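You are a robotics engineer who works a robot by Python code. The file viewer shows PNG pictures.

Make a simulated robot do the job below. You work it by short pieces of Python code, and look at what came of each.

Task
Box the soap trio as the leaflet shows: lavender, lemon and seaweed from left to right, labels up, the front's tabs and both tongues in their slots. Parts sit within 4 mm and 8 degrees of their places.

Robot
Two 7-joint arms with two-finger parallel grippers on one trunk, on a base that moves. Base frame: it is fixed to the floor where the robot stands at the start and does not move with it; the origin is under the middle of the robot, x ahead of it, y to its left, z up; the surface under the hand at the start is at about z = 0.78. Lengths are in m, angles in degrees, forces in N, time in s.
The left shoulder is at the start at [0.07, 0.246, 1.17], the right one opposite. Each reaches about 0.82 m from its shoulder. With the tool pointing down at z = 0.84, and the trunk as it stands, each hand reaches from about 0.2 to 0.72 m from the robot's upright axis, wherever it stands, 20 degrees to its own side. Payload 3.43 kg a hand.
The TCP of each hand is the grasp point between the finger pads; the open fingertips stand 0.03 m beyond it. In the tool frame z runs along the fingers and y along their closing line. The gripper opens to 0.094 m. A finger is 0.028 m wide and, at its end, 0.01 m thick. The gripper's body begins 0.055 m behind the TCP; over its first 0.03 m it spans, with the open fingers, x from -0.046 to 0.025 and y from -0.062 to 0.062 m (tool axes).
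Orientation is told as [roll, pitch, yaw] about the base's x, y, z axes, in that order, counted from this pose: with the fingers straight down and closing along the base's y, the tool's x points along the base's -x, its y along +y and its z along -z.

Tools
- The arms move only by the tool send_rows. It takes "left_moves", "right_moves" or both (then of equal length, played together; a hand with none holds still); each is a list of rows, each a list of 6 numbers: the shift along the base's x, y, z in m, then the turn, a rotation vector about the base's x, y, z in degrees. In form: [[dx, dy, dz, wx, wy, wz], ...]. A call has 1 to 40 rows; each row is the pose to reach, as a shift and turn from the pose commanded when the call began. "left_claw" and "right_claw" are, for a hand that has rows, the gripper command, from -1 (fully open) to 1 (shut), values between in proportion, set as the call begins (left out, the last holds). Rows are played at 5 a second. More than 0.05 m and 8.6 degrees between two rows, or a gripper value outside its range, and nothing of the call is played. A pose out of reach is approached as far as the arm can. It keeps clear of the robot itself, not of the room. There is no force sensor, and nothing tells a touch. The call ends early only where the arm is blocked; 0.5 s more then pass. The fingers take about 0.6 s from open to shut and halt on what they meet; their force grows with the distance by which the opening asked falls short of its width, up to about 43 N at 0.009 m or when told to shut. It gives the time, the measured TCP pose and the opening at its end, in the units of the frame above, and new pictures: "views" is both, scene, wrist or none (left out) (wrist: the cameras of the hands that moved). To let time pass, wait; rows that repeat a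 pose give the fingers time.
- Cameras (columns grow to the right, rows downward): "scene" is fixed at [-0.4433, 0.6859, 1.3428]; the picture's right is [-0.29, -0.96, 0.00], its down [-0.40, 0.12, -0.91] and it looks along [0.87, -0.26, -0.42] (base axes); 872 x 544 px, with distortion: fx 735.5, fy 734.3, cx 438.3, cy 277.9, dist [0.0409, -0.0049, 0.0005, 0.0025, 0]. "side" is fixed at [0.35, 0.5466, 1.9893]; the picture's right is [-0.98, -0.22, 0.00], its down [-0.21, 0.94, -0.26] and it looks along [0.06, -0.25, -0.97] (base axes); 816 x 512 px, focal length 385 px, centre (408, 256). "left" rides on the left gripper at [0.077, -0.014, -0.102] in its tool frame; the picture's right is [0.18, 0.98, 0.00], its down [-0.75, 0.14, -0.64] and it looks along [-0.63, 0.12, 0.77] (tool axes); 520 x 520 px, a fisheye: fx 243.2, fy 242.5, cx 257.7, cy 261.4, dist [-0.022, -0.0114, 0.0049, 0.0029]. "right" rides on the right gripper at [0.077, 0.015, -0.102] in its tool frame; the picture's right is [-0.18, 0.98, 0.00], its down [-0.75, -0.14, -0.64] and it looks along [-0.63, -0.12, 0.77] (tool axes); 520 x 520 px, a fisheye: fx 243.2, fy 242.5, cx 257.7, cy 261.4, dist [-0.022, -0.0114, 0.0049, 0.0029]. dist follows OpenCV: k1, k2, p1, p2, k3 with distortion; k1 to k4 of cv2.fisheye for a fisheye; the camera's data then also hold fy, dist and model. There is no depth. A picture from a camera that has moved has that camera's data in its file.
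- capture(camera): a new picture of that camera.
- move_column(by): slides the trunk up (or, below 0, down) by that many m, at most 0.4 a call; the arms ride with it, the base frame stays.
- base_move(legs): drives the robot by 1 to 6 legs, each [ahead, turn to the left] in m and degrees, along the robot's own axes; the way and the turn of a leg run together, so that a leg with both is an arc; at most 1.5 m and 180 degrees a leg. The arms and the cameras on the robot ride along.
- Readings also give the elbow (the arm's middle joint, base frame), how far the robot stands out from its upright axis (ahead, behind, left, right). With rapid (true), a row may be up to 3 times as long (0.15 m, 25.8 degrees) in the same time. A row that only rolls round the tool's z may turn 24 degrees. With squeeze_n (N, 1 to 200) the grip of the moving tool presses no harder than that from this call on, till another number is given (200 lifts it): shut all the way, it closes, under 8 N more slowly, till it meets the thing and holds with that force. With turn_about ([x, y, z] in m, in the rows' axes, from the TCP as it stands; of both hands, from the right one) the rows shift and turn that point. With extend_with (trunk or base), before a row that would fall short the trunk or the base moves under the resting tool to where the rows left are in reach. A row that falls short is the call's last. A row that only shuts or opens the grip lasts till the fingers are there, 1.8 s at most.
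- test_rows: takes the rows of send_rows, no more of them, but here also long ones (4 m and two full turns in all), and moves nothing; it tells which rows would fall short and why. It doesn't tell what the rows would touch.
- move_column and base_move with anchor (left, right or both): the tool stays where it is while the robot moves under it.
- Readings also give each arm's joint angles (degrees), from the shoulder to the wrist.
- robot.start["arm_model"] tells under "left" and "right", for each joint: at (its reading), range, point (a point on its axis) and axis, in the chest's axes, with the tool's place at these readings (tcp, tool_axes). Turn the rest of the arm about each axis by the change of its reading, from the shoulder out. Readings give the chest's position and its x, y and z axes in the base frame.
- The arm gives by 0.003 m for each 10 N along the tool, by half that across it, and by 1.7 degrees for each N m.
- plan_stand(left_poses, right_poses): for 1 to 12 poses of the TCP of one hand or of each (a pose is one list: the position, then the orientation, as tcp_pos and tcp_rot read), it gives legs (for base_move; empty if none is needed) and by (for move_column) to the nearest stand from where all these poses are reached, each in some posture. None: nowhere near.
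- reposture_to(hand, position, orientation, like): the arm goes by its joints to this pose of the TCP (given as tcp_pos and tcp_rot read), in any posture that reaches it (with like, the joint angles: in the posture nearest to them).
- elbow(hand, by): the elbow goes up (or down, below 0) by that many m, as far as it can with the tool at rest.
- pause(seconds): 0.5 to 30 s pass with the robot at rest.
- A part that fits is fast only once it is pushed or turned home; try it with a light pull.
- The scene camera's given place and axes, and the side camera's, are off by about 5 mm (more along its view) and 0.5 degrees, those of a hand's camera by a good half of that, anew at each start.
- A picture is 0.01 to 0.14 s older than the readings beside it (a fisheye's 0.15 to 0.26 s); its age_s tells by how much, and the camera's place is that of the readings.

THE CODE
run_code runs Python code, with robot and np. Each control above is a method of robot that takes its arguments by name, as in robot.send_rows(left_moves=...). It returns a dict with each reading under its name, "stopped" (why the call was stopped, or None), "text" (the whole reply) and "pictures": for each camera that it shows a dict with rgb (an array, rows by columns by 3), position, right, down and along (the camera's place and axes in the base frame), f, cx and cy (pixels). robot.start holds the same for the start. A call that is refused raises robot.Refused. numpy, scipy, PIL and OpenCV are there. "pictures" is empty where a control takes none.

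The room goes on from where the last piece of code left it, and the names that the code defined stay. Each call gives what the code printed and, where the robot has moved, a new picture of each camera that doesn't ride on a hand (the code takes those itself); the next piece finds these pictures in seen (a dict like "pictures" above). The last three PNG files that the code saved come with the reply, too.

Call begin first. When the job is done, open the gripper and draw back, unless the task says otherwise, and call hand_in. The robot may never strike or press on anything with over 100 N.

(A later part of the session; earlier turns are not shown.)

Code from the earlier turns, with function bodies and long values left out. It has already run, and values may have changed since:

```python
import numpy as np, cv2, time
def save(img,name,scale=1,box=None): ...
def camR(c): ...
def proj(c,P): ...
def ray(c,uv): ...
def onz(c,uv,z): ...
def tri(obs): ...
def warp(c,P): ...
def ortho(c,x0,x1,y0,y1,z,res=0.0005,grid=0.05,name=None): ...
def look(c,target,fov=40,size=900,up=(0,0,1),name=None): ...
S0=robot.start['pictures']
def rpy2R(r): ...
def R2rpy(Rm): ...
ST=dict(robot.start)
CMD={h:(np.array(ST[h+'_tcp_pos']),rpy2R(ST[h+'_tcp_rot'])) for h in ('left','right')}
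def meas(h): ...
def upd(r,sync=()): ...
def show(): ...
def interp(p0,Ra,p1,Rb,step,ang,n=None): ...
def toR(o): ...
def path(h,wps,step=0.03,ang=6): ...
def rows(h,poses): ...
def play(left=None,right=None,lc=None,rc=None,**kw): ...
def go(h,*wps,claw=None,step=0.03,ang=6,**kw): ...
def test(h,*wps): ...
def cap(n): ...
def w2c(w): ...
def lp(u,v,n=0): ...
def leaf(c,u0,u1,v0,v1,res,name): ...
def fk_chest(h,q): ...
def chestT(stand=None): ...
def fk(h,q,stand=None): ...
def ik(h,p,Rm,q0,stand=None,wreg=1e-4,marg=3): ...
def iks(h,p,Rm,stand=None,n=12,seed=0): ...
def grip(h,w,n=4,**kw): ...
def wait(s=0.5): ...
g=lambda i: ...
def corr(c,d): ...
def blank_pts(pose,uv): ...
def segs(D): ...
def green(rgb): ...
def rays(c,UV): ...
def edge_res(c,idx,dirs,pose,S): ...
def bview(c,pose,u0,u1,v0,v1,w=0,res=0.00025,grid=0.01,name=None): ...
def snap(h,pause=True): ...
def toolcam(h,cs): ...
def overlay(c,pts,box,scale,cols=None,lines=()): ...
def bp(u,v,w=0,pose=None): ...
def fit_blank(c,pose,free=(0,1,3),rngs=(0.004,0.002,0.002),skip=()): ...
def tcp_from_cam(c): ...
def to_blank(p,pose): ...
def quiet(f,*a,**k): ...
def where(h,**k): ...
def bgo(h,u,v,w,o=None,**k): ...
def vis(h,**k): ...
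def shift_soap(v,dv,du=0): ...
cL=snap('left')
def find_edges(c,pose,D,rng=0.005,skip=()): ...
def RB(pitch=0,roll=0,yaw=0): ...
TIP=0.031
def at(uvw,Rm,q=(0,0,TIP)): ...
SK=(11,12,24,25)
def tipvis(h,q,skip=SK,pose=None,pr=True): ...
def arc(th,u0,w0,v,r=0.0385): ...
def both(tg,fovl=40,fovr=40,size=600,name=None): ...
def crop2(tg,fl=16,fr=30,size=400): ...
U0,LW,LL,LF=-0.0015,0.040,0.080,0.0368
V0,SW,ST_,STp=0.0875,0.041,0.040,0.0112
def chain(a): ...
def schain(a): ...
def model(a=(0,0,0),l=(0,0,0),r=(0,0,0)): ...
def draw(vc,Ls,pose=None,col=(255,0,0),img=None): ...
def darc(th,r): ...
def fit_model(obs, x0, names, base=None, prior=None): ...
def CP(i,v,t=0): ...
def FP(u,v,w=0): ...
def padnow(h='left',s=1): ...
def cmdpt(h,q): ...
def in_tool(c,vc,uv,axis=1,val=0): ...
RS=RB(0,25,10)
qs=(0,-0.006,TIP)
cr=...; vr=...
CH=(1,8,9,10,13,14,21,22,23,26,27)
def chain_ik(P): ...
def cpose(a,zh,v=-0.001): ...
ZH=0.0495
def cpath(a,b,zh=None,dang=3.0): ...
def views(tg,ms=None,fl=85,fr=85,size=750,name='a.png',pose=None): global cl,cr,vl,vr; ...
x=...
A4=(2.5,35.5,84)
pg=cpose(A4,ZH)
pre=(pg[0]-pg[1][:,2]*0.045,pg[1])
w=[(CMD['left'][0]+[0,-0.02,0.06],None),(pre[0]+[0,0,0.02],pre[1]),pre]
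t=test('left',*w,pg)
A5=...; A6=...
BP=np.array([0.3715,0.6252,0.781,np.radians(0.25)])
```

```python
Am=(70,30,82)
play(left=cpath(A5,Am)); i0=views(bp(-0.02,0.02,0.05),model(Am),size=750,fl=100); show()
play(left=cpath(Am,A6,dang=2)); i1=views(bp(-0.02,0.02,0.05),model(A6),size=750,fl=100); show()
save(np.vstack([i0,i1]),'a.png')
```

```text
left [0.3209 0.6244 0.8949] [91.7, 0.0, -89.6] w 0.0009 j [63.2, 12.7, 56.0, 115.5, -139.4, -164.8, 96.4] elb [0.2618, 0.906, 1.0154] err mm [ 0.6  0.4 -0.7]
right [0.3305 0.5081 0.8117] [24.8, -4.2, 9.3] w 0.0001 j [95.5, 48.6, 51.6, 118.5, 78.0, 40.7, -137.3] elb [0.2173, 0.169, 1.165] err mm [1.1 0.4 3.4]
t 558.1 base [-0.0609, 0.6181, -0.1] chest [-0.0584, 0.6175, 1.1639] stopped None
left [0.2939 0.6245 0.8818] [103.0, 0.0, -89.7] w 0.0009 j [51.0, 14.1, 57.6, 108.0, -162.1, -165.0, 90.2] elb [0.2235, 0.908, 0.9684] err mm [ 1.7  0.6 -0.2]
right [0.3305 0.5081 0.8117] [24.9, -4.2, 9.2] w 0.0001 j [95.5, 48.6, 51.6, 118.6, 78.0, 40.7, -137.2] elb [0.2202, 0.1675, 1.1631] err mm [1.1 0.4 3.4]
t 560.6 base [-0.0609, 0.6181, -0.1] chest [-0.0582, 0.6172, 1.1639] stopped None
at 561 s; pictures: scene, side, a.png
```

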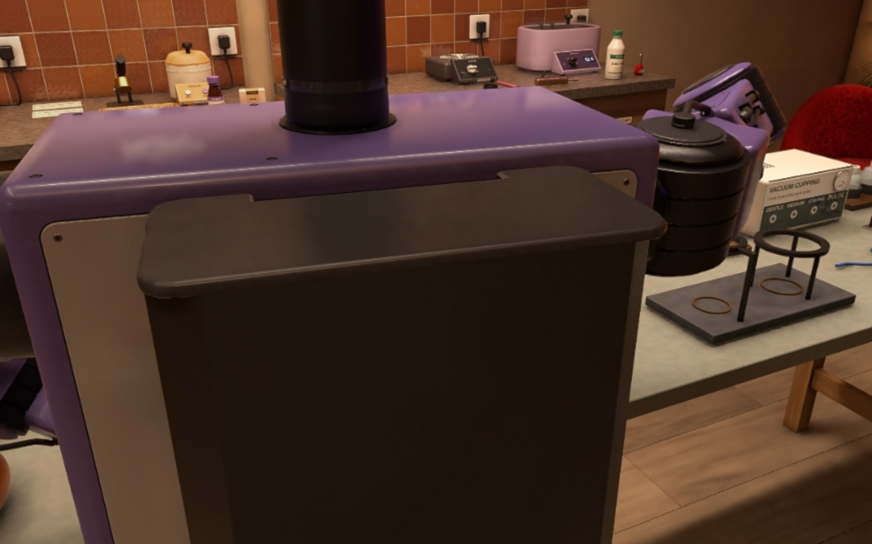

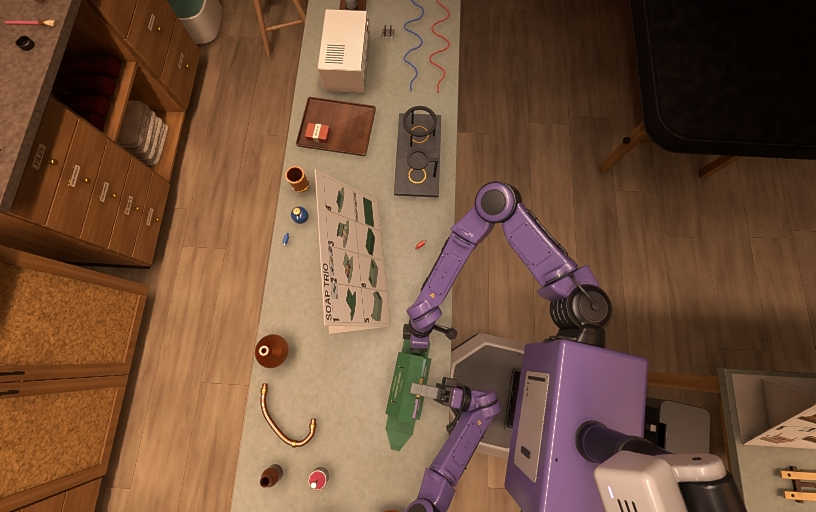

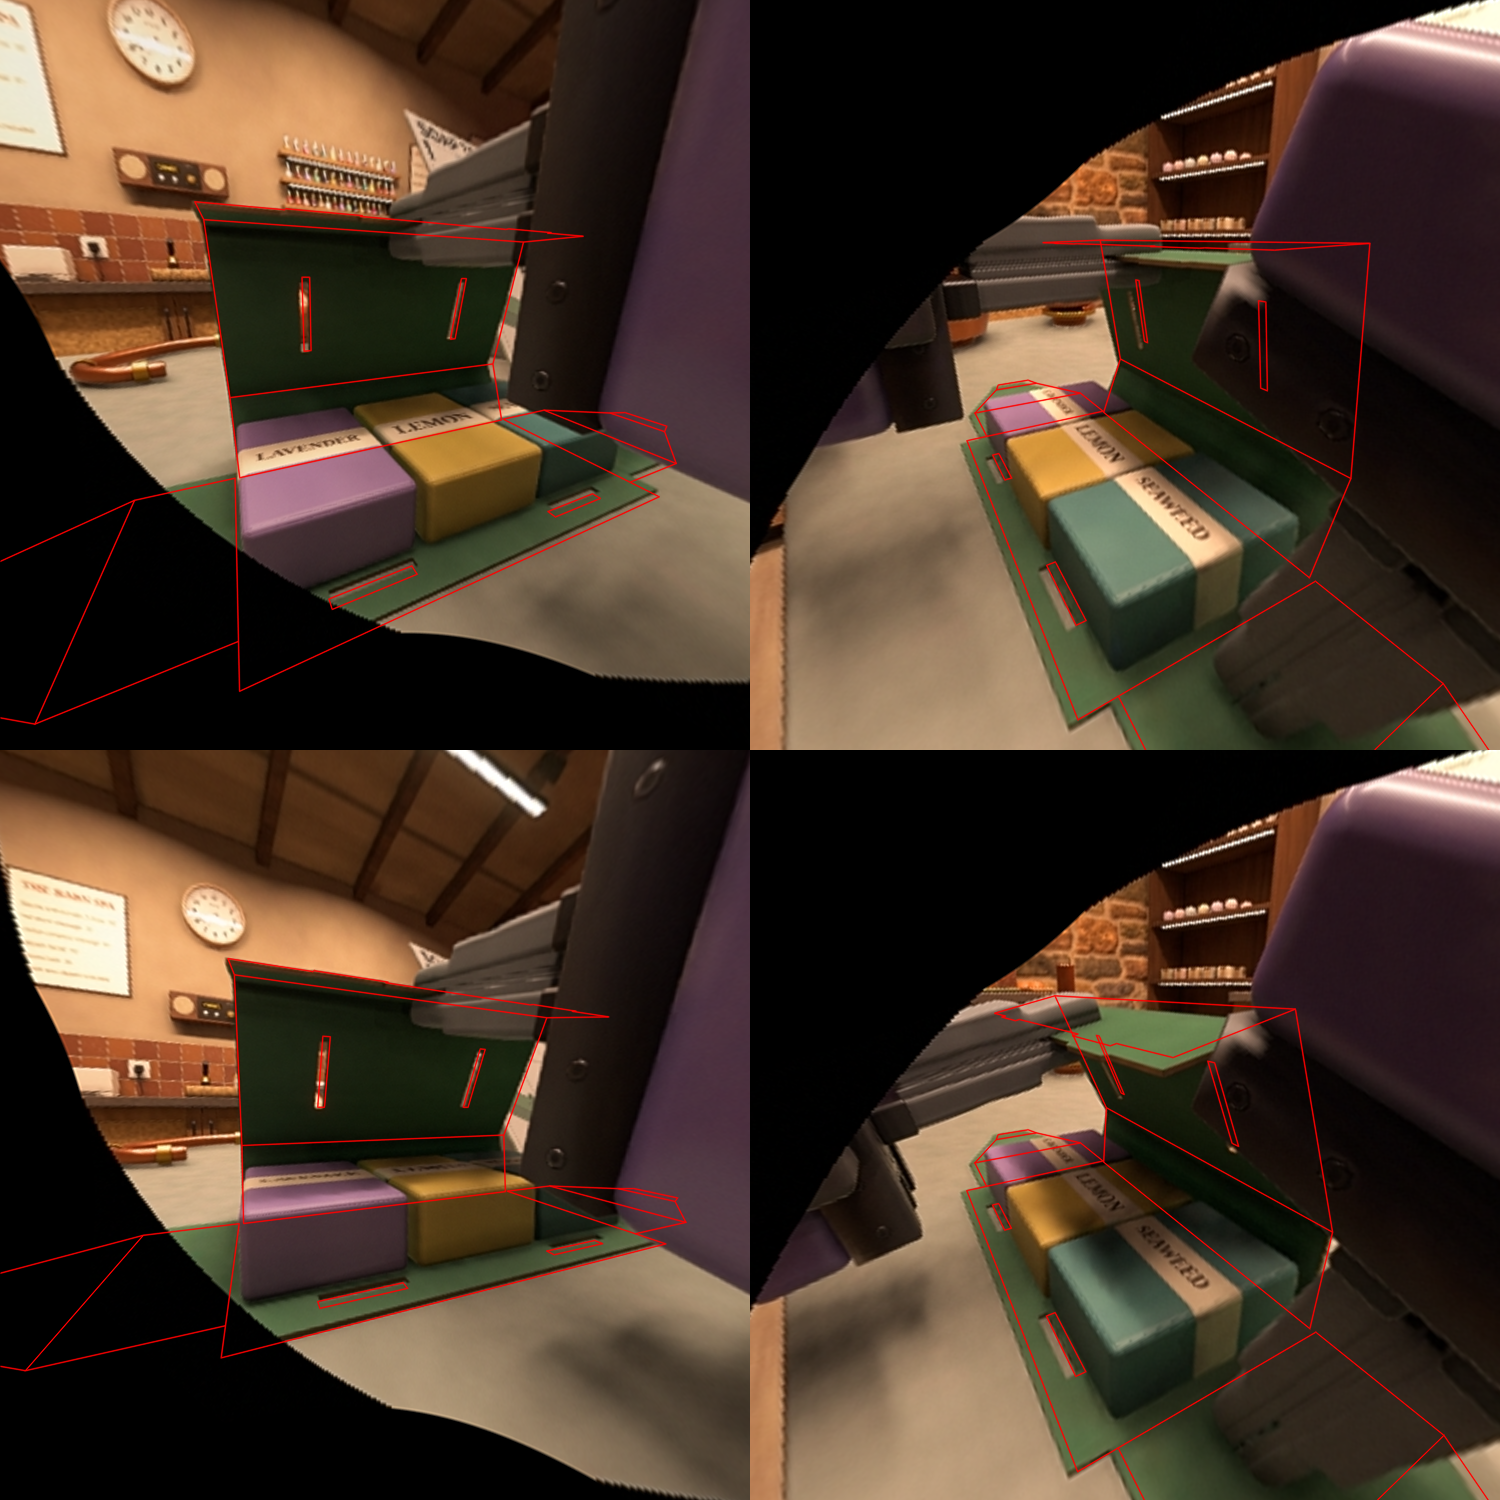

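```python
x=fit_model([(vr,(319,723),FP(-.0936,-.0875)),(vr,(361,700),FP(-.0818,-.0875)),(vr,(211,443),FP(-.0936,.0875)),(vr,(418,324),CP(3,-.0854)),(vr,(581,488),CP(1,-.0854)),(vr,(358,359),CP(1,.0854)),(vr,(484,399),CP(1,-.046,.0215)),(vr,(371,349),CP(1,.046,.0215))],[80,35,80,0,0,0,0],['a0','a1','a2','dx','dy','dz','da'])
s0=S0['scene']
# copper pot: rim and belly from two left-camera views
for cc,nm in ((cL,'a'),): 
    print('belly',[np.round(onz(cc,(358,113),z),3) for z in (0.82,0.84)],'rim',[np.round(onz(cc,(377,118),z),3) for z in (0.88,0.90,0.92,0.94)],'edge',np.round(onz(cc,(318,108),0.83),3))
vp=look(cr,[0.3,1.0,0.88],fov=50,size=800); save(vp['rgb'],'a.png')
print(np.round(fk('left',ST['left_joint angles'])[2],3))
```

```text
{'a0': np.float64(81.3), 'a1': np.float64(34.1), 'a2': np.float64(79.2), 'dx': np.float64(-1.5), 'dy': np.float64(1.5), 'dz': np.float64(-2.2), 'da': np.float64(0.0)} res [ 0.8  1.5 -0.8  0.9  2.6 -0.1 -0.2  0.  -0.9 -3.3 -0.9  0.9 -0.2  0.3
  1.8 -1.8]
belly [array([0.288, 1.003, 0.82 ]), array([0.289, 0.995, 0.84 ])] rim [array([0.287, 1.004, 0.88 ]), array([0.288, 0.994, 0.9  ]), array([0.289, 0.983, 0.92 ]), array([0.29 , 0.973, 0.94 ])] edge [0.3   0.942 0.83 ]
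[[0.012 0.794 1.164]
 [0.013 0.863 1.164]
 [0.078 0.884 1.111]
 [0.226 0.909 0.971]
 [0.202 0.817 0.914]
 [0.11  0.623 0.838]
 [0.164 0.623 0.851]]
at 561 s; pictures: a.png
```

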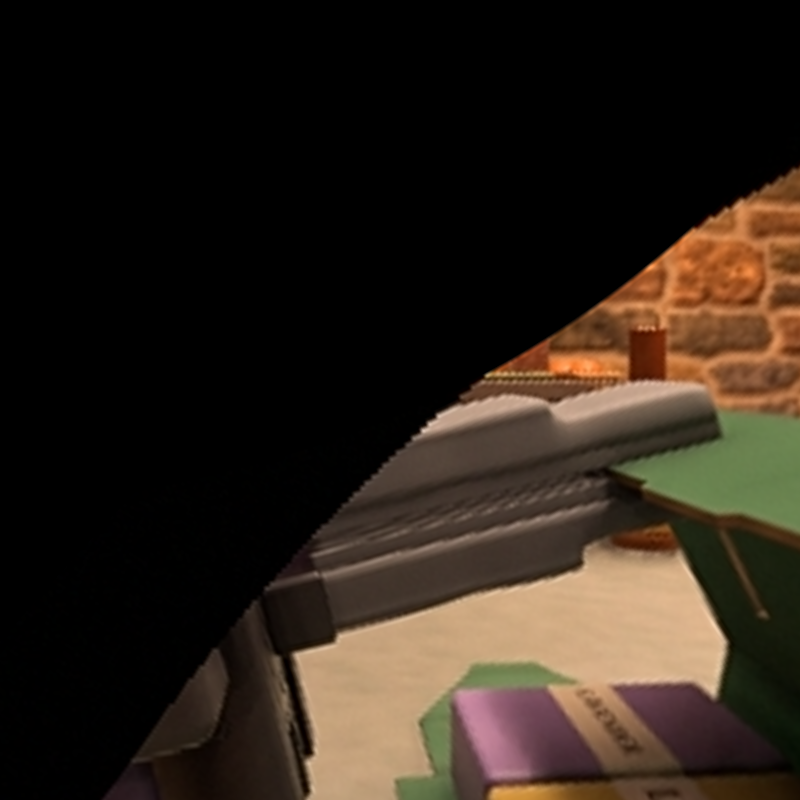

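```python
p,Rm=CMD['left']
for w in ([(p+[-0.028,0,-0.002],RB(-98,0,-90)),(p+[-0.034,0,0.03],RB(-85,0,-90)),(p+[-0.02,0,0.08],RB(-55,0,-90)),(p+[0.03,0,0.11],RB(-10,0,-90))],):
    print(test('left',*w))
    q=np.array(ST['left_joint angles'])
    for P_,R_ in path('left',w,0.02,8):
        q,e=ik('left',P_,R_,q,marg=-1); print(np.round(q),round(e,4),np.round(fk('left',q)[2][3],3))
```

```text
left hand would fall short: row 3, 4, 5, 6, 7 (row 3: the arm would meet the robot's body; short by 0.018 m and 11.0 degrees; another posture of the arm reaches the last pose; with extend_with the robot looks for a place from which the rows are in reach)
[  48.   15.   59.  110. -164. -165.   88.] 0.0 [0.216 0.913 0.961]
[  46.   16.   60.  113. -165. -165.   86.] 0.0 [0.207 0.915 0.954]
[  47.   17.   62.  119. -160. -164.   82.] 0.0 [0.21  0.921 0.958]
[  46.   18.   66.  125. -155. -163.   78.] 0.0 [0.21  0.926 0.96 ]
[  47.   19.   71.  130. -148. -162.   73.] 0.0 [0.212 0.93  0.963]
[  45.   20.   78.  135. -141. -161.   69.] 0.0 [0.209 0.933 0.961]
[  42.   20.   86.  137. -133. -161.   64.] 0.0 [0.201 0.932 0.953]
[  36.   18.   96.  139. -125. -164.   59.] 0.0 [0.183 0.923 0.936]
[  27.   14.  108.  138. -122. -165.   49.] 0.0 [0.153 0.904 0.912]
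[  14.    4.  120.  137. -128. -165.   33.] 0.0 [0.099 0.857 0.886]
[   4.  -10.  128.  134. -137. -165.   16.] 0.0 [0.052 0.792 0.885]
[  -2.  -24.  134.  130. -146. -165.    2.] 0.0 [0.023 0.727 0.907]
[  -1.  -24.  138.  129. -142. -165.    1.] 0.0235 [0.028 0.727 0.907]
[   0.  -24.  141.  127. -138. -165.    2.] 0.0474 [0.035 0.728 0.907]
at 561 s; pictures: scene, side
```

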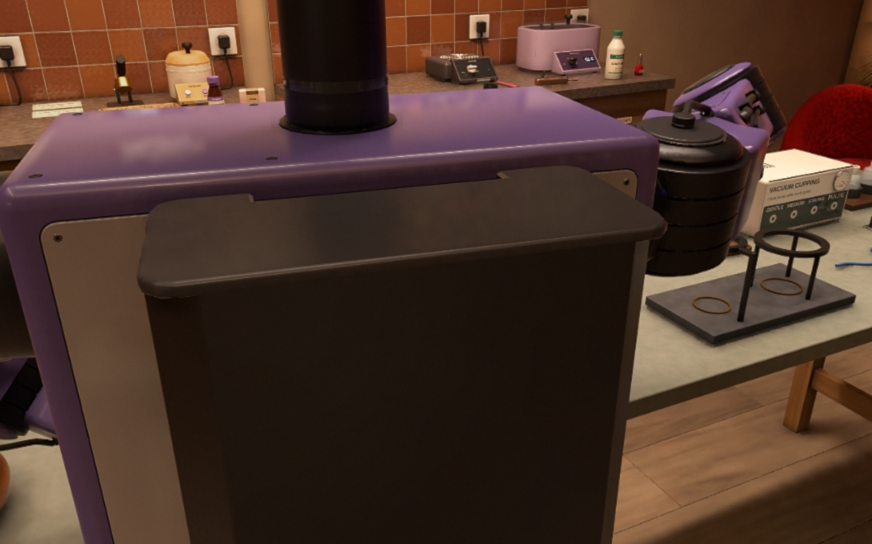

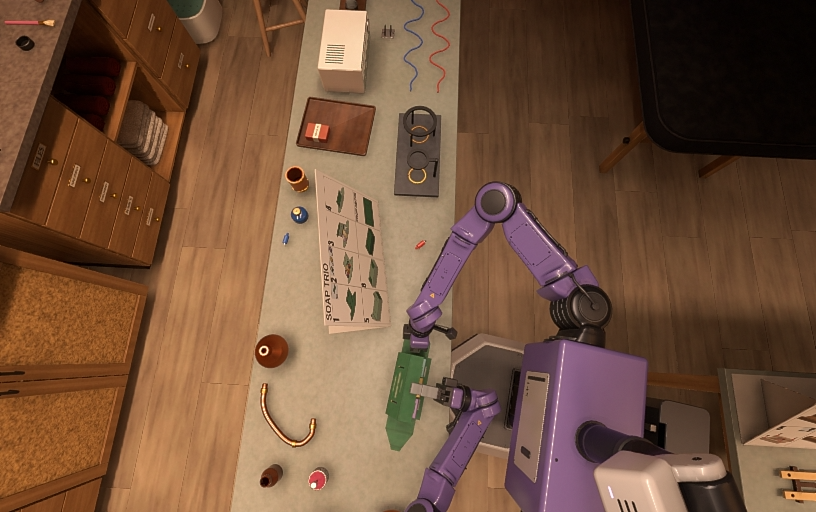

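```python
grip('left',0.04,n=5,squeeze_n=25); wait(1)
i0=views(bp(-0.02,0.02,0.05),model((81,34,79)),size=750,fl=100)
go('right',at((-0.041,-0.113,0.012),RS,qs),step=0.004); go('right',at((-0.041,-0.14,0.05),RS,qs),step=0.015)
r=upd(robot.base_move(legs=[[-0.09,0]]),('left','right')); show()
i1=views(bp(-0.02,0.02,0.05),model((81,34,79)),size=750,fl=70,fr=70)
save(np.vstack([i0,i1]),'a.png')
```

```text
left [0.2068 0.6243 0.8818] [103.3, 0.0, -89.6] w 0.0397 j [50.8, 14.0, 57.6, 107.8, -162.5, -165.0, 90.2] elb [0.1379, 0.9091, 0.9705] err mm [0. 0. 0.]
right [0.2433 0.4783 0.8623] [24.6, -4.1, 9.2] w 0.0006 j [104.0, 57.5, 51.0, 124.2, 83.0, 48.3, -146.0] elb [0.0982, 0.1383, 1.1896] err mm [0. 0. 0.]
t 567.7 base [-0.147, 0.6193, -0.2] chest [-0.1458, 0.6187, 1.164] stopped None
at 568 s; pictures: scene, side, a.png
```

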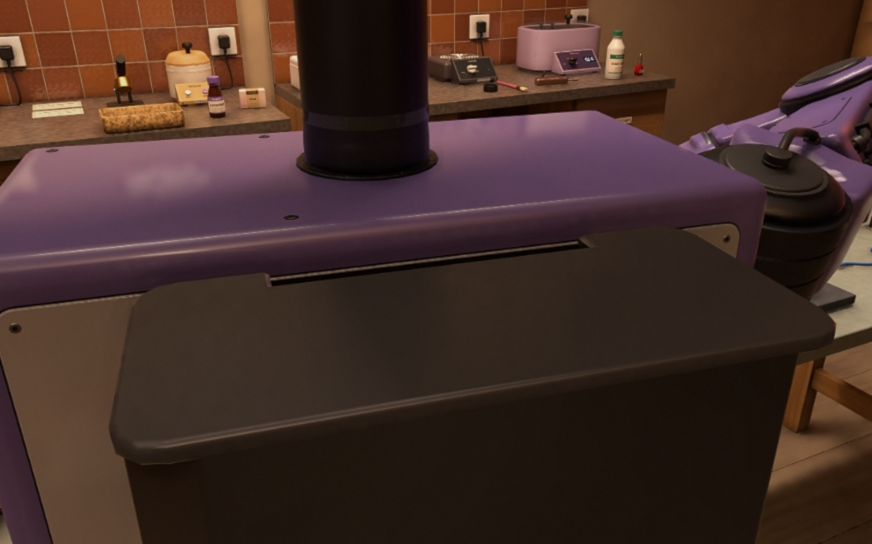

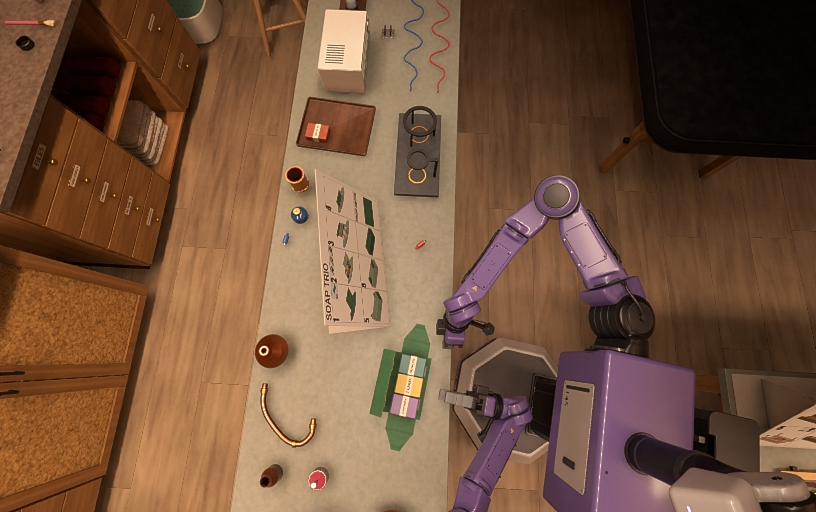

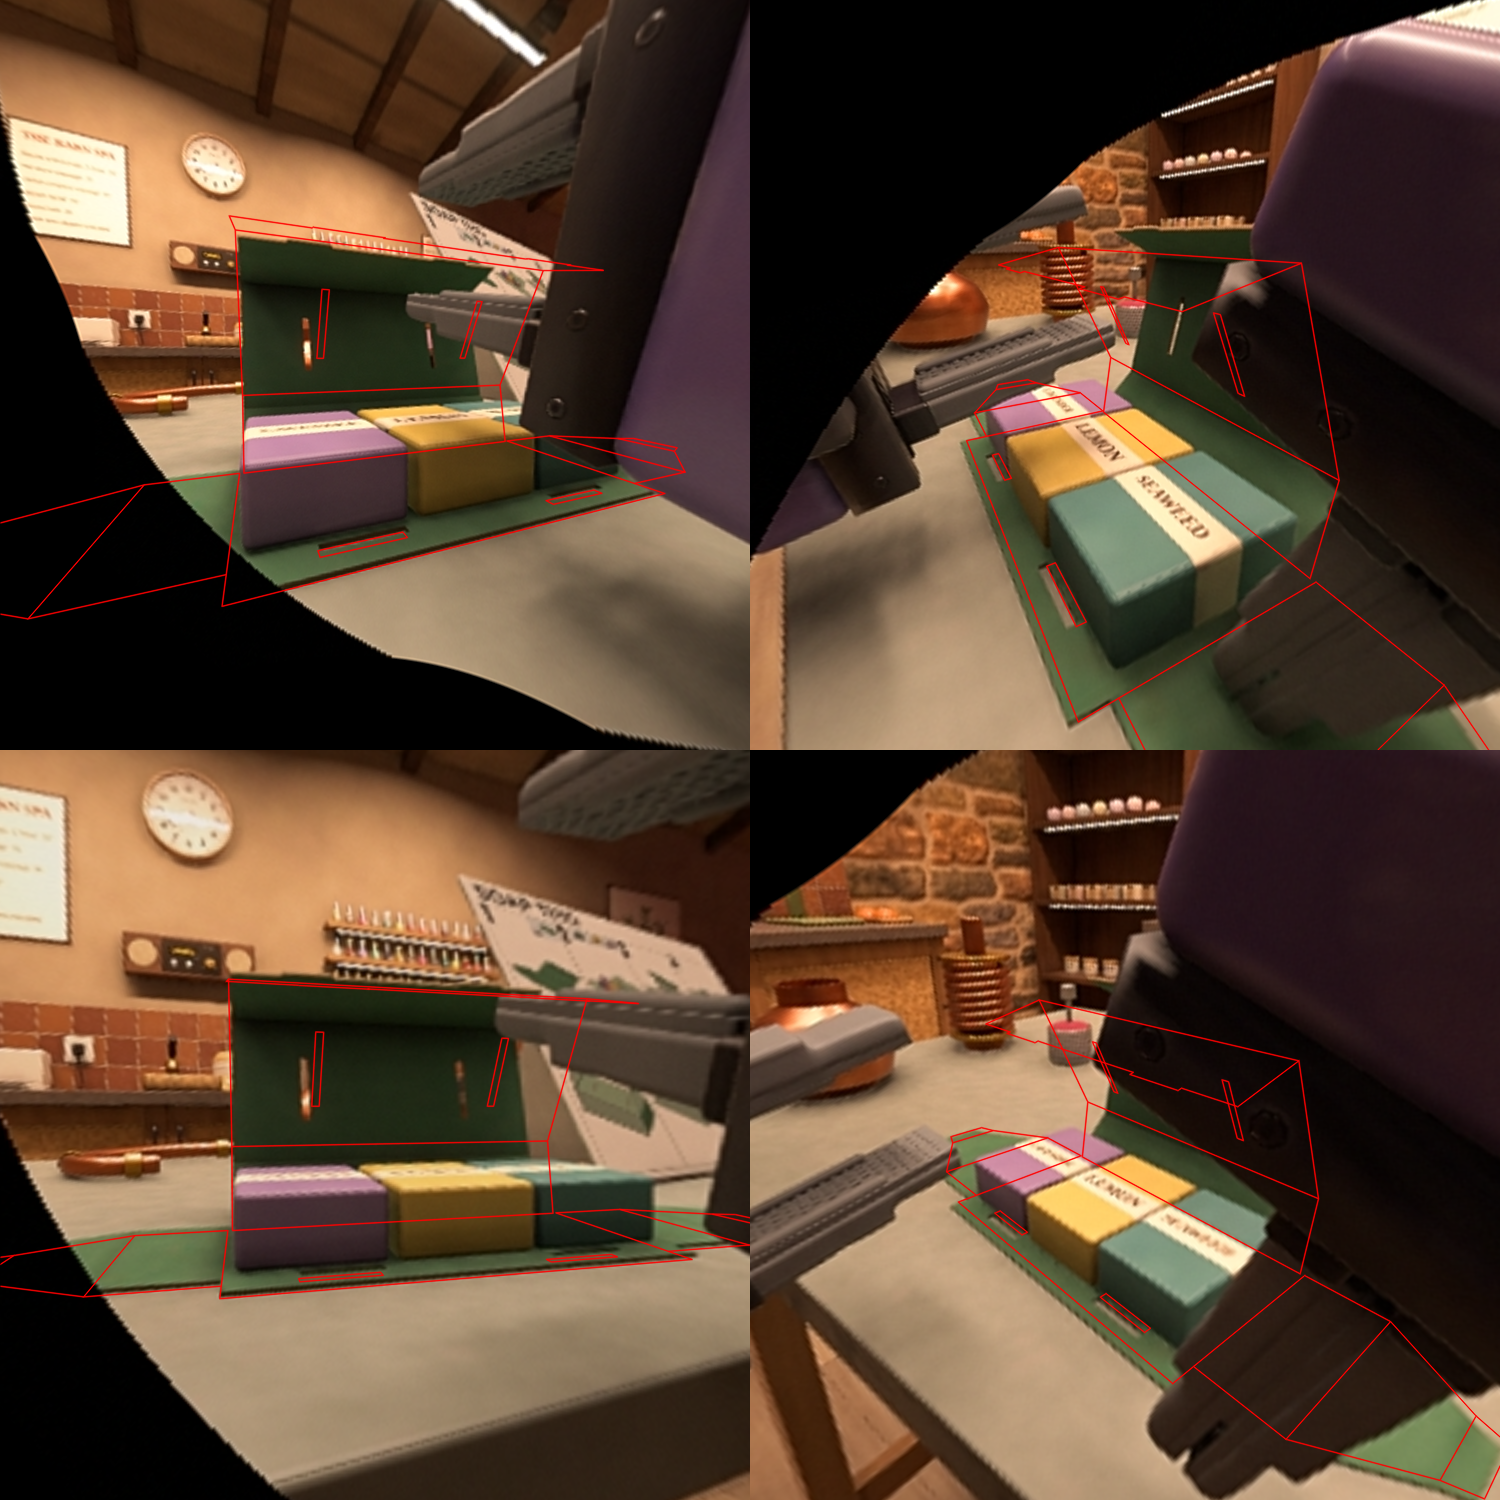

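```python
w=[([0.272,0.625,0.91],RB(-80,0,-90)),([0.31,0.64,0.96],RB(-55,0,-90)),([0.34,0.68,1.0],RB(-20,0,-90))]
print(test('left',*w))
q=np.array(ST['left_joint angles'])
for P_,R_ in path('left',w,0.03,10):
    q,e=ik('left',P_,R_,q,marg=-1); print(np.round(q),round(e,4),np.round(fk('left',q)[2][3],3))
```

```text
every row is in reach
[  57.   15.   59.  113. -156. -158.   86.] 0.0 [0.157 0.913 0.996]
[  64.   16.   60.  117. -149. -150.   82.] 0.0 [0.174 0.917 1.025]
[  70.   17.   63.  120. -143. -140.   76.] 0.0 [0.188 0.923 1.056]
[  76.   20.   67.  124. -136. -132.   69.] 0.0 [0.194 0.938 1.083]
[  80.   24.   72.  127. -128. -124.   61.] 0.0 [0.195 0.954 1.107]
[  83.   27.   78.  127. -119. -117.   53.] 0.0 [0.194 0.968 1.125]
[  85.   30.   83.  126. -109. -111.   45.] 0.0 [0.189 0.983 1.137]
[  86.   32.   88.  123.  -98. -108.   37.] 0.0 [0.184 0.994 1.146]
[  87.   34.   91.  118.  -87. -107.   29.] 0.0 [0.182 1.    1.153]
[  88.   34.   94.  113.  -75. -109.   23.] 0.0 [0.181 1.002 1.16 ]
at 568 s; pictures: scene, side
```

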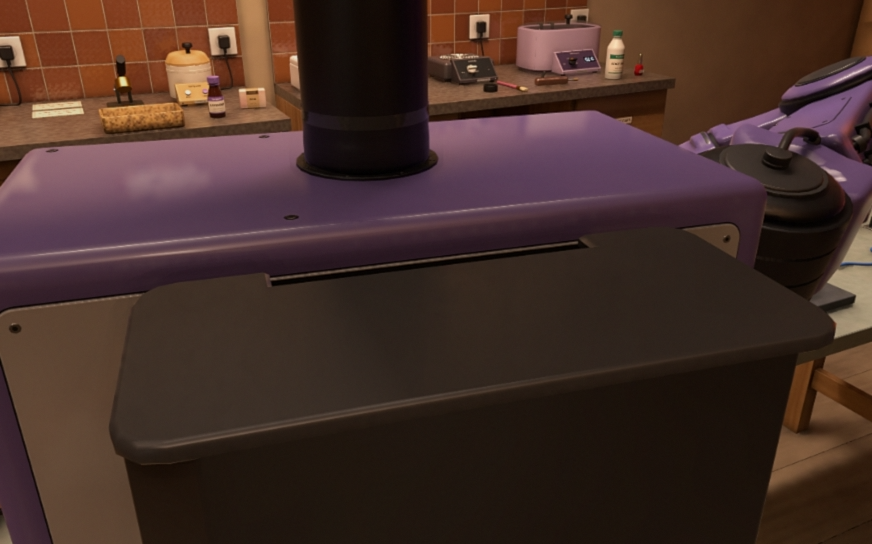

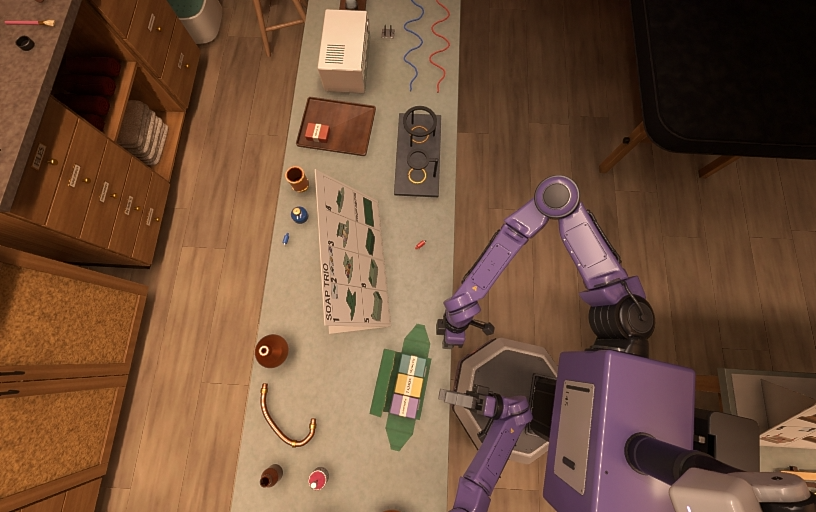

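```python
import inspect
show(); print(w)
```

```text
left [0.2057 0.6243 0.8816] [103.5, 0.1, -89.7] w 0.0397 j [50.8, 14.1, 57.6, 107.8, -162.5, -165.0, 90.2] elb [0.1379, 0.9091, 0.9705] err mm [-1.1  0.  -0.2]
right [0.2428 0.4784 0.8626] [24.6, -4.1, 9.2] w 0.0006 j [104.0, 57.5, 51.0, 124.2, 83.0, 48.3, -146.0] elb [0.0982, 0.1383, 1.1896] err mm [-0.5  0.1  0.3]
t 568.2 base [-0.147, 0.6193, -0.2] chest [-0.1463, 0.6186, 1.1645] stopped None
[([0.272, 0.625, 0.91], array([[-4.36330928e-03,  1.73646525e-01,  9.84798378e-01],
       [ 9.99990481e-01,  7.57680706e-04,  4.29702081e-03],
       [-2.22044605e-16,  9.84807753e-01, -1.73648178e-01]])), ([0.31, 0.64, 0.96], array([[-4.36330928e-03,  5.73570976e-01,  8.19144247e-01],
       [ 9.99990481e-01,  2.50269139e-03,  3.57421372e-03],
       [-1.11022302e-16,  8.19152044e-01, -5.73576436e-01]])), ([0.34, 0.68, 1.0], array([[-4.36330928e-03,  9.39683676e-01,  3.42016888e-01],
       [ 9.99990481e-01,  4.10016954e-03,  1.49233967e-03],
       [-8.32667268e-17,  3.42020143e-01, -9.39692621e-01]]))]
at 568 s; pictures: none, as the robot has not moved
```

```python
go('left',*w); show()
im=views(bp(-0.03,0,0.04),model((50,32,80)),70,70,750)
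```

```text
left [0.3391 0.6813 1.0008] [19.9, 0.0, -90.0] w 0.0397 j [92.0, 34.5, 91.0, 112.9, -73.7, -105.8, 22.3] elb [0.1786, 1.0022, 1.1706] err mm [-0.9  1.3  0.8]
right [0.2416 0.4788 0.8633] [24.6, -4.1, 9.2] w 0.0006 j [105.1, 57.4, 50.4, 124.4, 83.6, 48.3, -146.1] elb [0.0969, 0.1401, 1.1878] err mm [-1.7  0.5  1. ]
t 572.0 base [-0.1471, 0.6193, -0.2] chest [-0.1476, 0.6184, 1.1606] stopped None
at 572 s; pictures: scene, side, a.png
```

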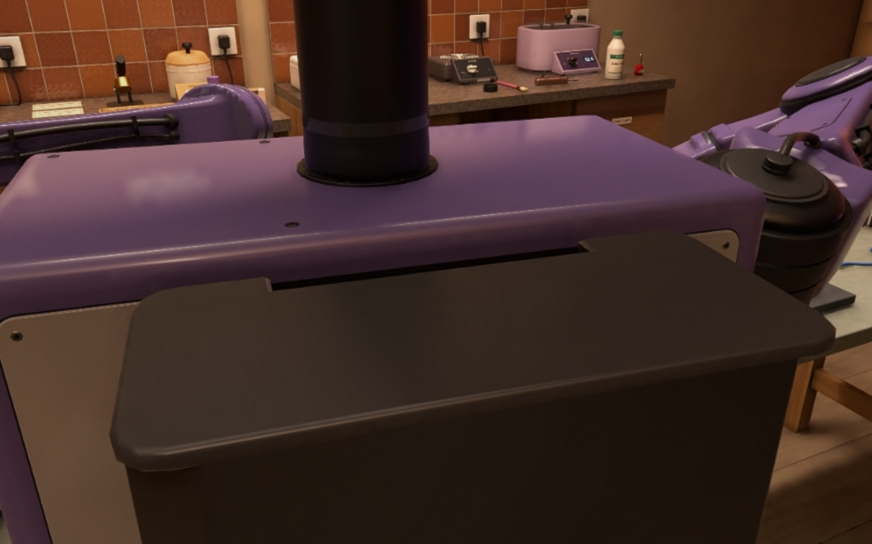

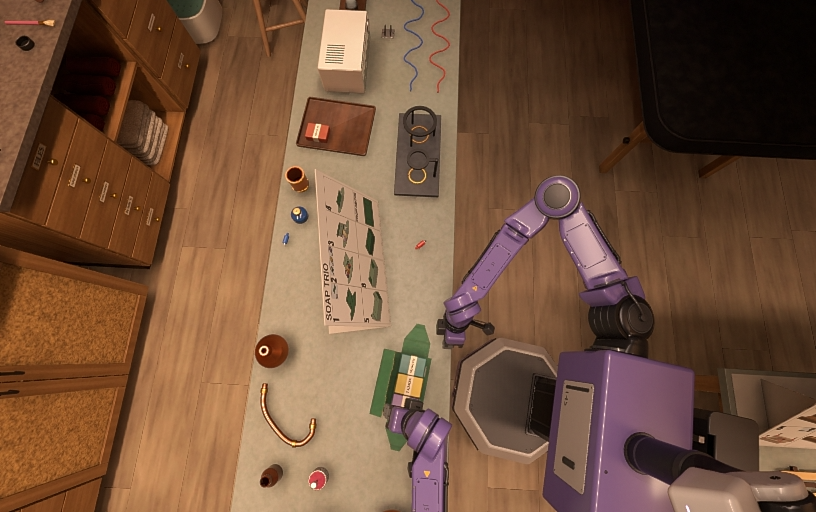

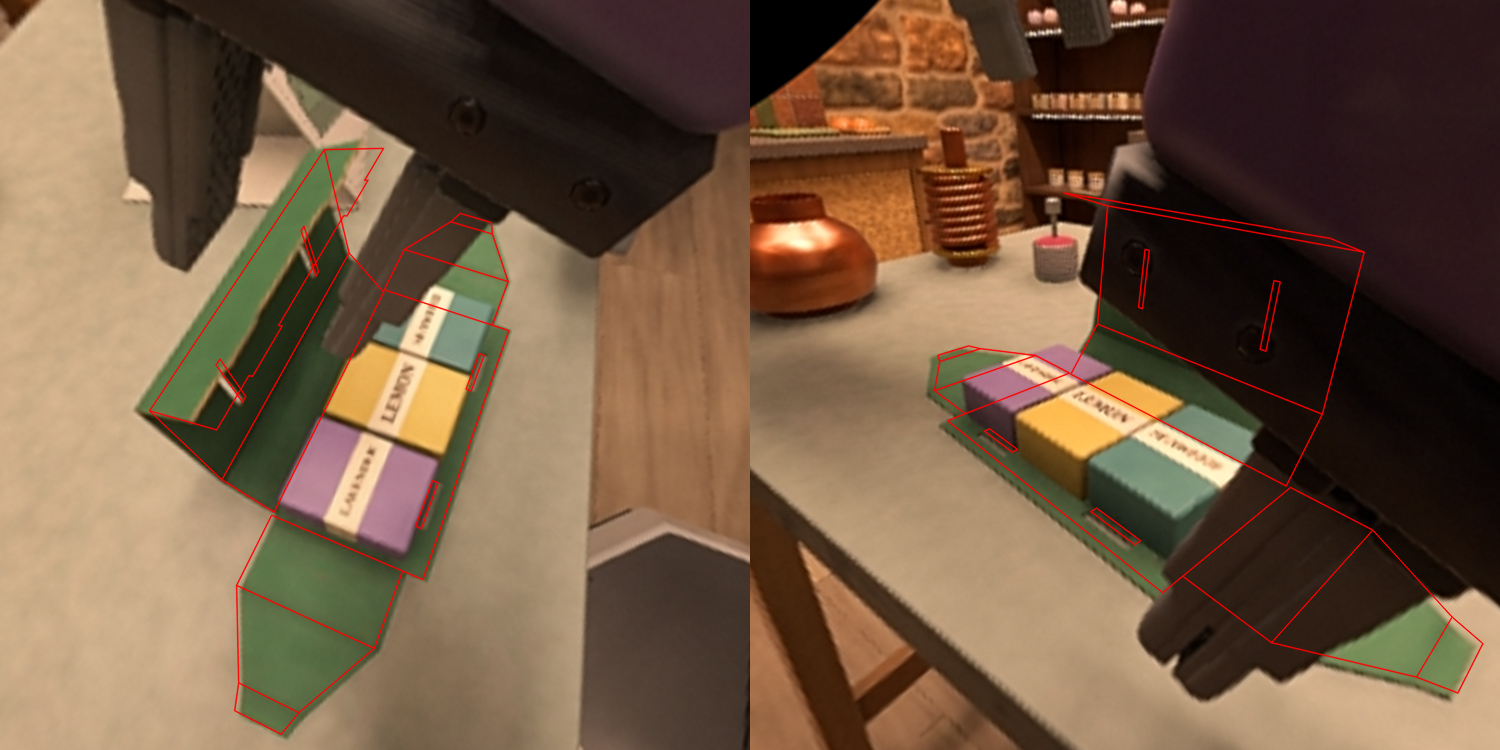

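```python
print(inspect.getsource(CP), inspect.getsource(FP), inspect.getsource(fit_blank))
p=at((0.0,0.14,0.13),RB(0,-20,-90))
print(test('left',p))
go('left',p,claw=-1); show()
cl=snap('left'); vl=look(cl,bp(-0.02,0.03,0.04),fov=65,size=1000); save(draw(vl,model((50,32,80))),'a.png')
```

```text
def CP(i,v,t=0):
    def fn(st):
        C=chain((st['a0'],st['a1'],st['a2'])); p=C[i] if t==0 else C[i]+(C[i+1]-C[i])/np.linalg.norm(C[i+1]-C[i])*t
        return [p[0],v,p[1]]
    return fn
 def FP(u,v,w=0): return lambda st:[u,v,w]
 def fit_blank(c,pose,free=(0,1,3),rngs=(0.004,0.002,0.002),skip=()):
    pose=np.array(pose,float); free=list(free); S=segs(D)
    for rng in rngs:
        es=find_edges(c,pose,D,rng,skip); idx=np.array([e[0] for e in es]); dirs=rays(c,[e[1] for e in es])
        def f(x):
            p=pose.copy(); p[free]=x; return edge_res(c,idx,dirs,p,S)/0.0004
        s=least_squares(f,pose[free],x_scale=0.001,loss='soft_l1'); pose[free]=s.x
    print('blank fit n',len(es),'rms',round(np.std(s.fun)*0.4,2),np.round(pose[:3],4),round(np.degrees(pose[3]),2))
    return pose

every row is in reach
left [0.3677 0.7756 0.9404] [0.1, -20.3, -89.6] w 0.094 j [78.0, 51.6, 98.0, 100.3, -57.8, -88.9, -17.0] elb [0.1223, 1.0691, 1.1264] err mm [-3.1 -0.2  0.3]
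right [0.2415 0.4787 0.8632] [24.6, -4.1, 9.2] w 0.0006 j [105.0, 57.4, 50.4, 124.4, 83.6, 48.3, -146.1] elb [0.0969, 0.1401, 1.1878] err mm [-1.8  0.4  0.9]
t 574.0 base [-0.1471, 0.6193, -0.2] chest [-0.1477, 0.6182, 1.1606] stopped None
at 575 s; pictures: scene, side, a.png
```

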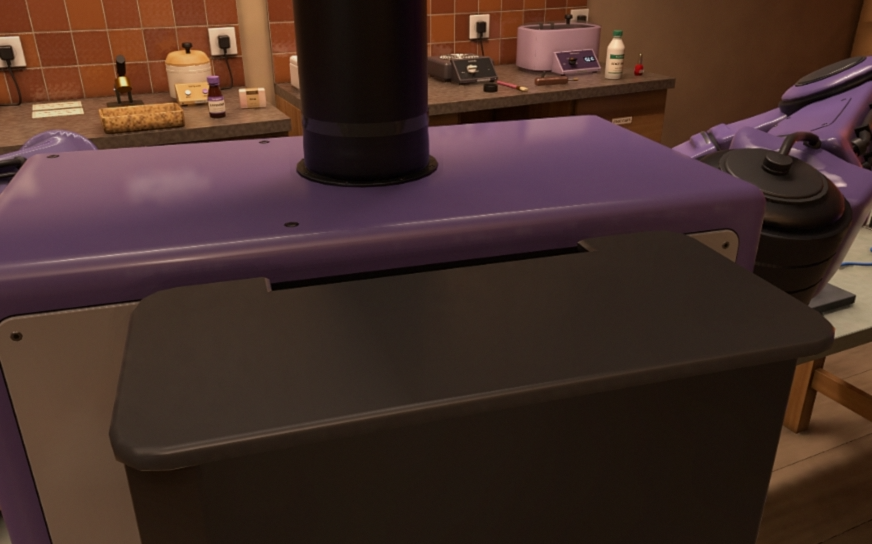

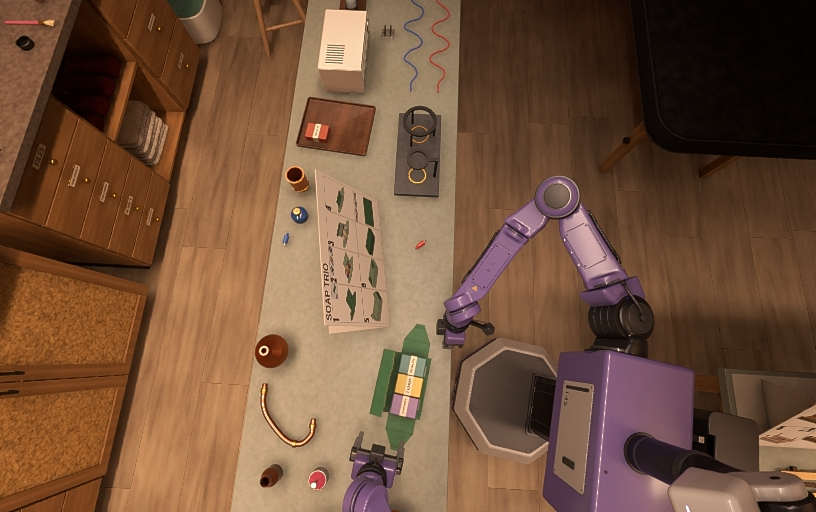

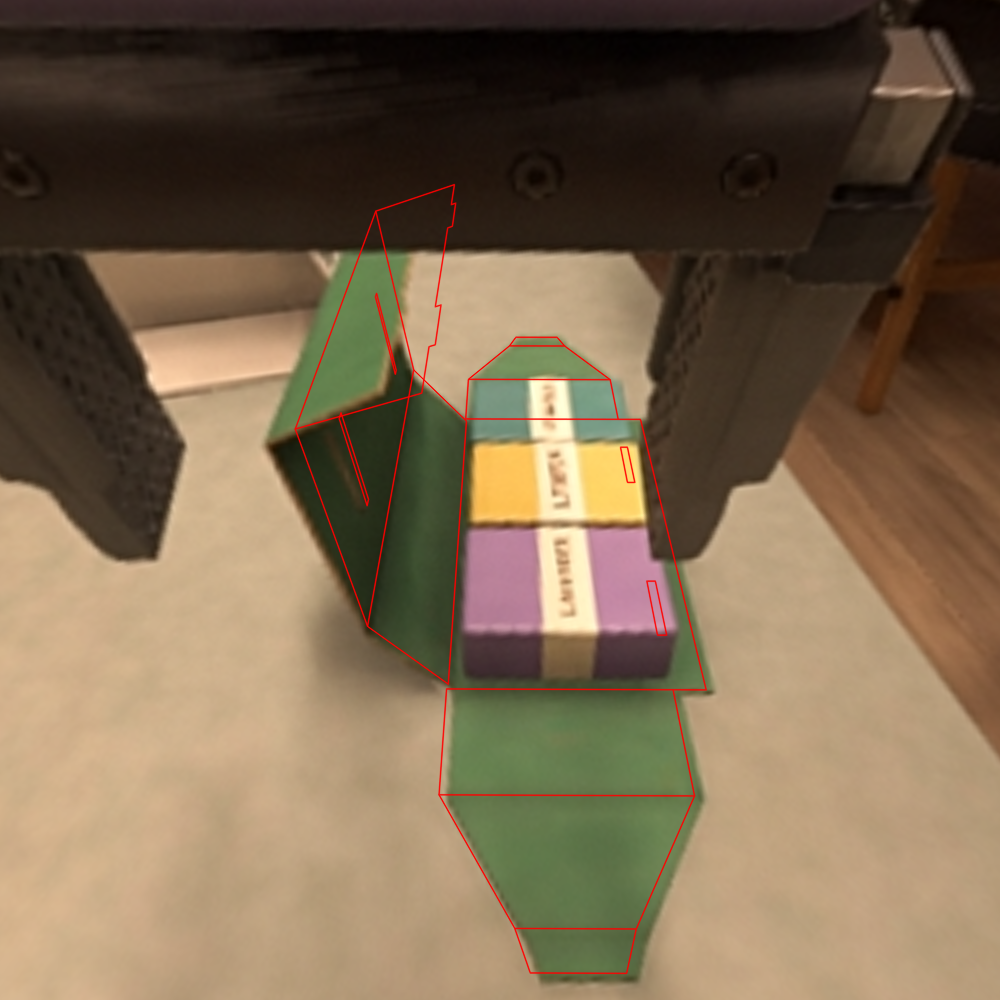

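```python
pz=fit_blank(cl,BP,free=(0,1,2,3),skip=tuple(SK)+tuple(CH))
print(U0,LW,LL,LF,V0,SW,ST_,STp, SK, CH)
W=0.0854
obs=[(vl,(270,443),CP(2,W)),(vl,(369,629),CP(1,W)),(vl,(385,393),CP(3,W)),(vl,(712,692),FP(-.0936,V0)),(vl,(703,797),FP(-.0818,V0+SW)),(vl,(447,797),FP(-.001,V0+SW))]
x=fit_model(obs,[50,30,80,0,0,0],['a0','a1','a2','dx','dy','dz'])
print(chain(x[:3])*1000)
save(draw(vl,model(x[:3]),pose=pz),'a.png')
```

```text
blank fit n 49 rms 0.13 [0.3696 0.6283 0.7824] 0.48
-0.0015 0.04 0.08 0.0368 0.0875 0.041 0.04 0.0112 (11, 12, 24, 25) (1, 8, 9, 10, 13, 14, 21, 22, 23, 26, 27)
{'a0': np.float64(46.1), 'a1': np.float64(29.8), 'a2': np.float64(78.8), 'dx': np.float64(-2.6), 'dy': np.float64(0.1), 'dz': np.float64(-0.9)} res [-0.7 -1.2  0.6  2.6  0.3 -0.2  0.5 -0.7 -1.2  0.3 -0.2 -0.7]
[[ -1.5          0.        ]
 [ 26.21105417  28.84609986]
 [ 45.57582869 106.46700882]
 [ 12.29194289 122.16487319]]
at 575 s; pictures: a.png
```

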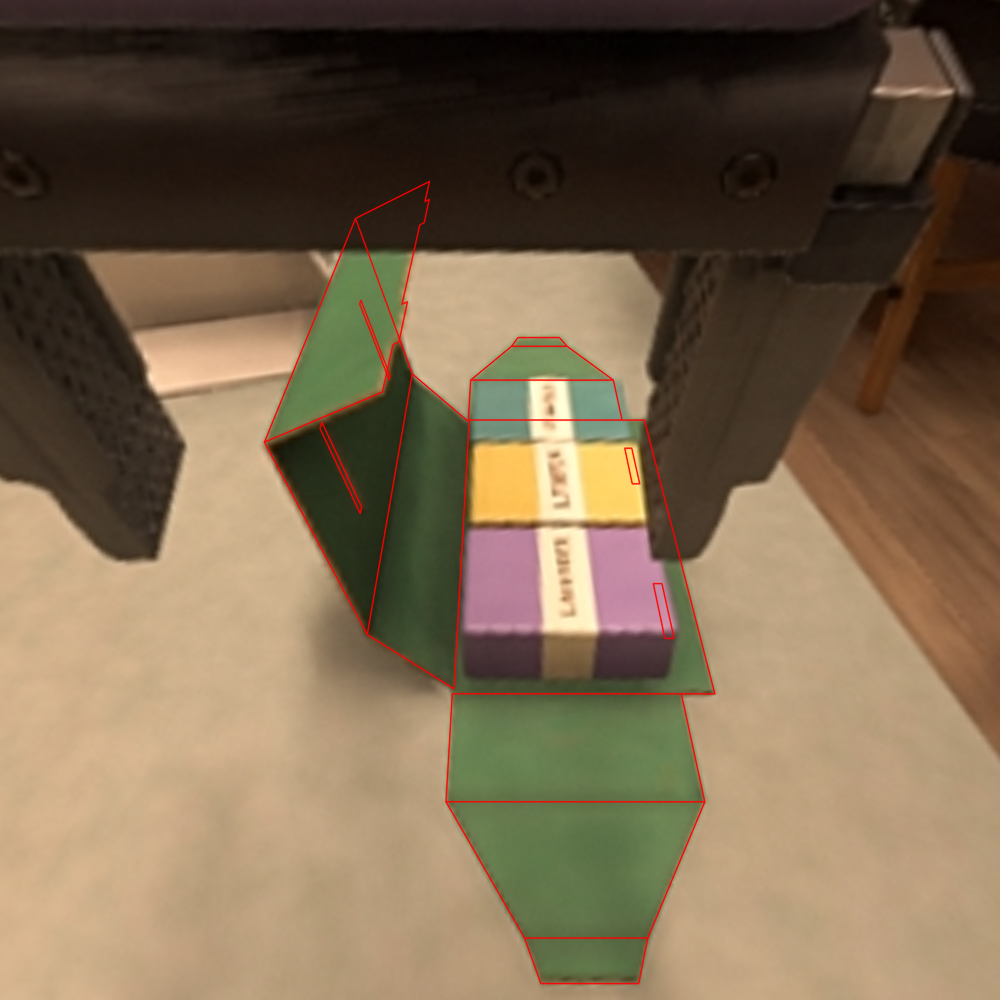

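```python
pr=at((-0.06,-0.15,0.09),RB(0,25,90))
print(test('right',([0.26,0.46,0.92],RB(0,25,40)),pr))
def lidpt(a0,a1,d=0.068,t=0.0015):
    C=chain((a0,a1,0)); e=(C[2]-C[1])/LL; n=np.array([e[1],-e[0]]); return C[1]+d*e+t*n
VL=0.025; QF=(0,0.03,TIP)
def lpose(a0,a1,pitch=0,d=0.068,du=0,dw=0):
    p=lidpt(a0,a1,d); return at((p[0]+du,VL,p[1]+dw),RB(pitch,0,-90),QF)
for a in [(46,30),(56,36),(66,44),(76,54),(84,66),(88,78),(89,88)]: print(a,np.round(lidpt(*a)*1000,1))
wl=[at((0.03,0.11,0.16),RB(0,-5,-90)),at((0.057,VL,0.16),RB(0,0,-90),QF),at((0.057,VL,0.095),RB(0,0,-90),QF)]
print(test('left',*wl,*[lpose(*a) for a in [(56,36),(66,44),(76,54),(84,66),(88,78),(89,88)]]))
```

```text
right hand would fall short: row 2, 3, 4, 5 (row 2: joint 7 at its end (1 is at the shoulder); short by 0.02 m and 10.0 degrees; another posture of the arm reaches the last pose; with extend_with the robot looks for a place from which the rows are in reach)
(46, 30) [44.2 94.4]
(56, 36) [ 20.  101.2]
(66, 44) [ -7.1 101. ]
(76, 54) [-34.4  91.9]
(84, 66) [-55.5  75.1]
(88, 78) [-65.7  57.9]
(89, 88) [-68.6  45.1]
every row is in reach
at 575 s; pictures: scene, side
```

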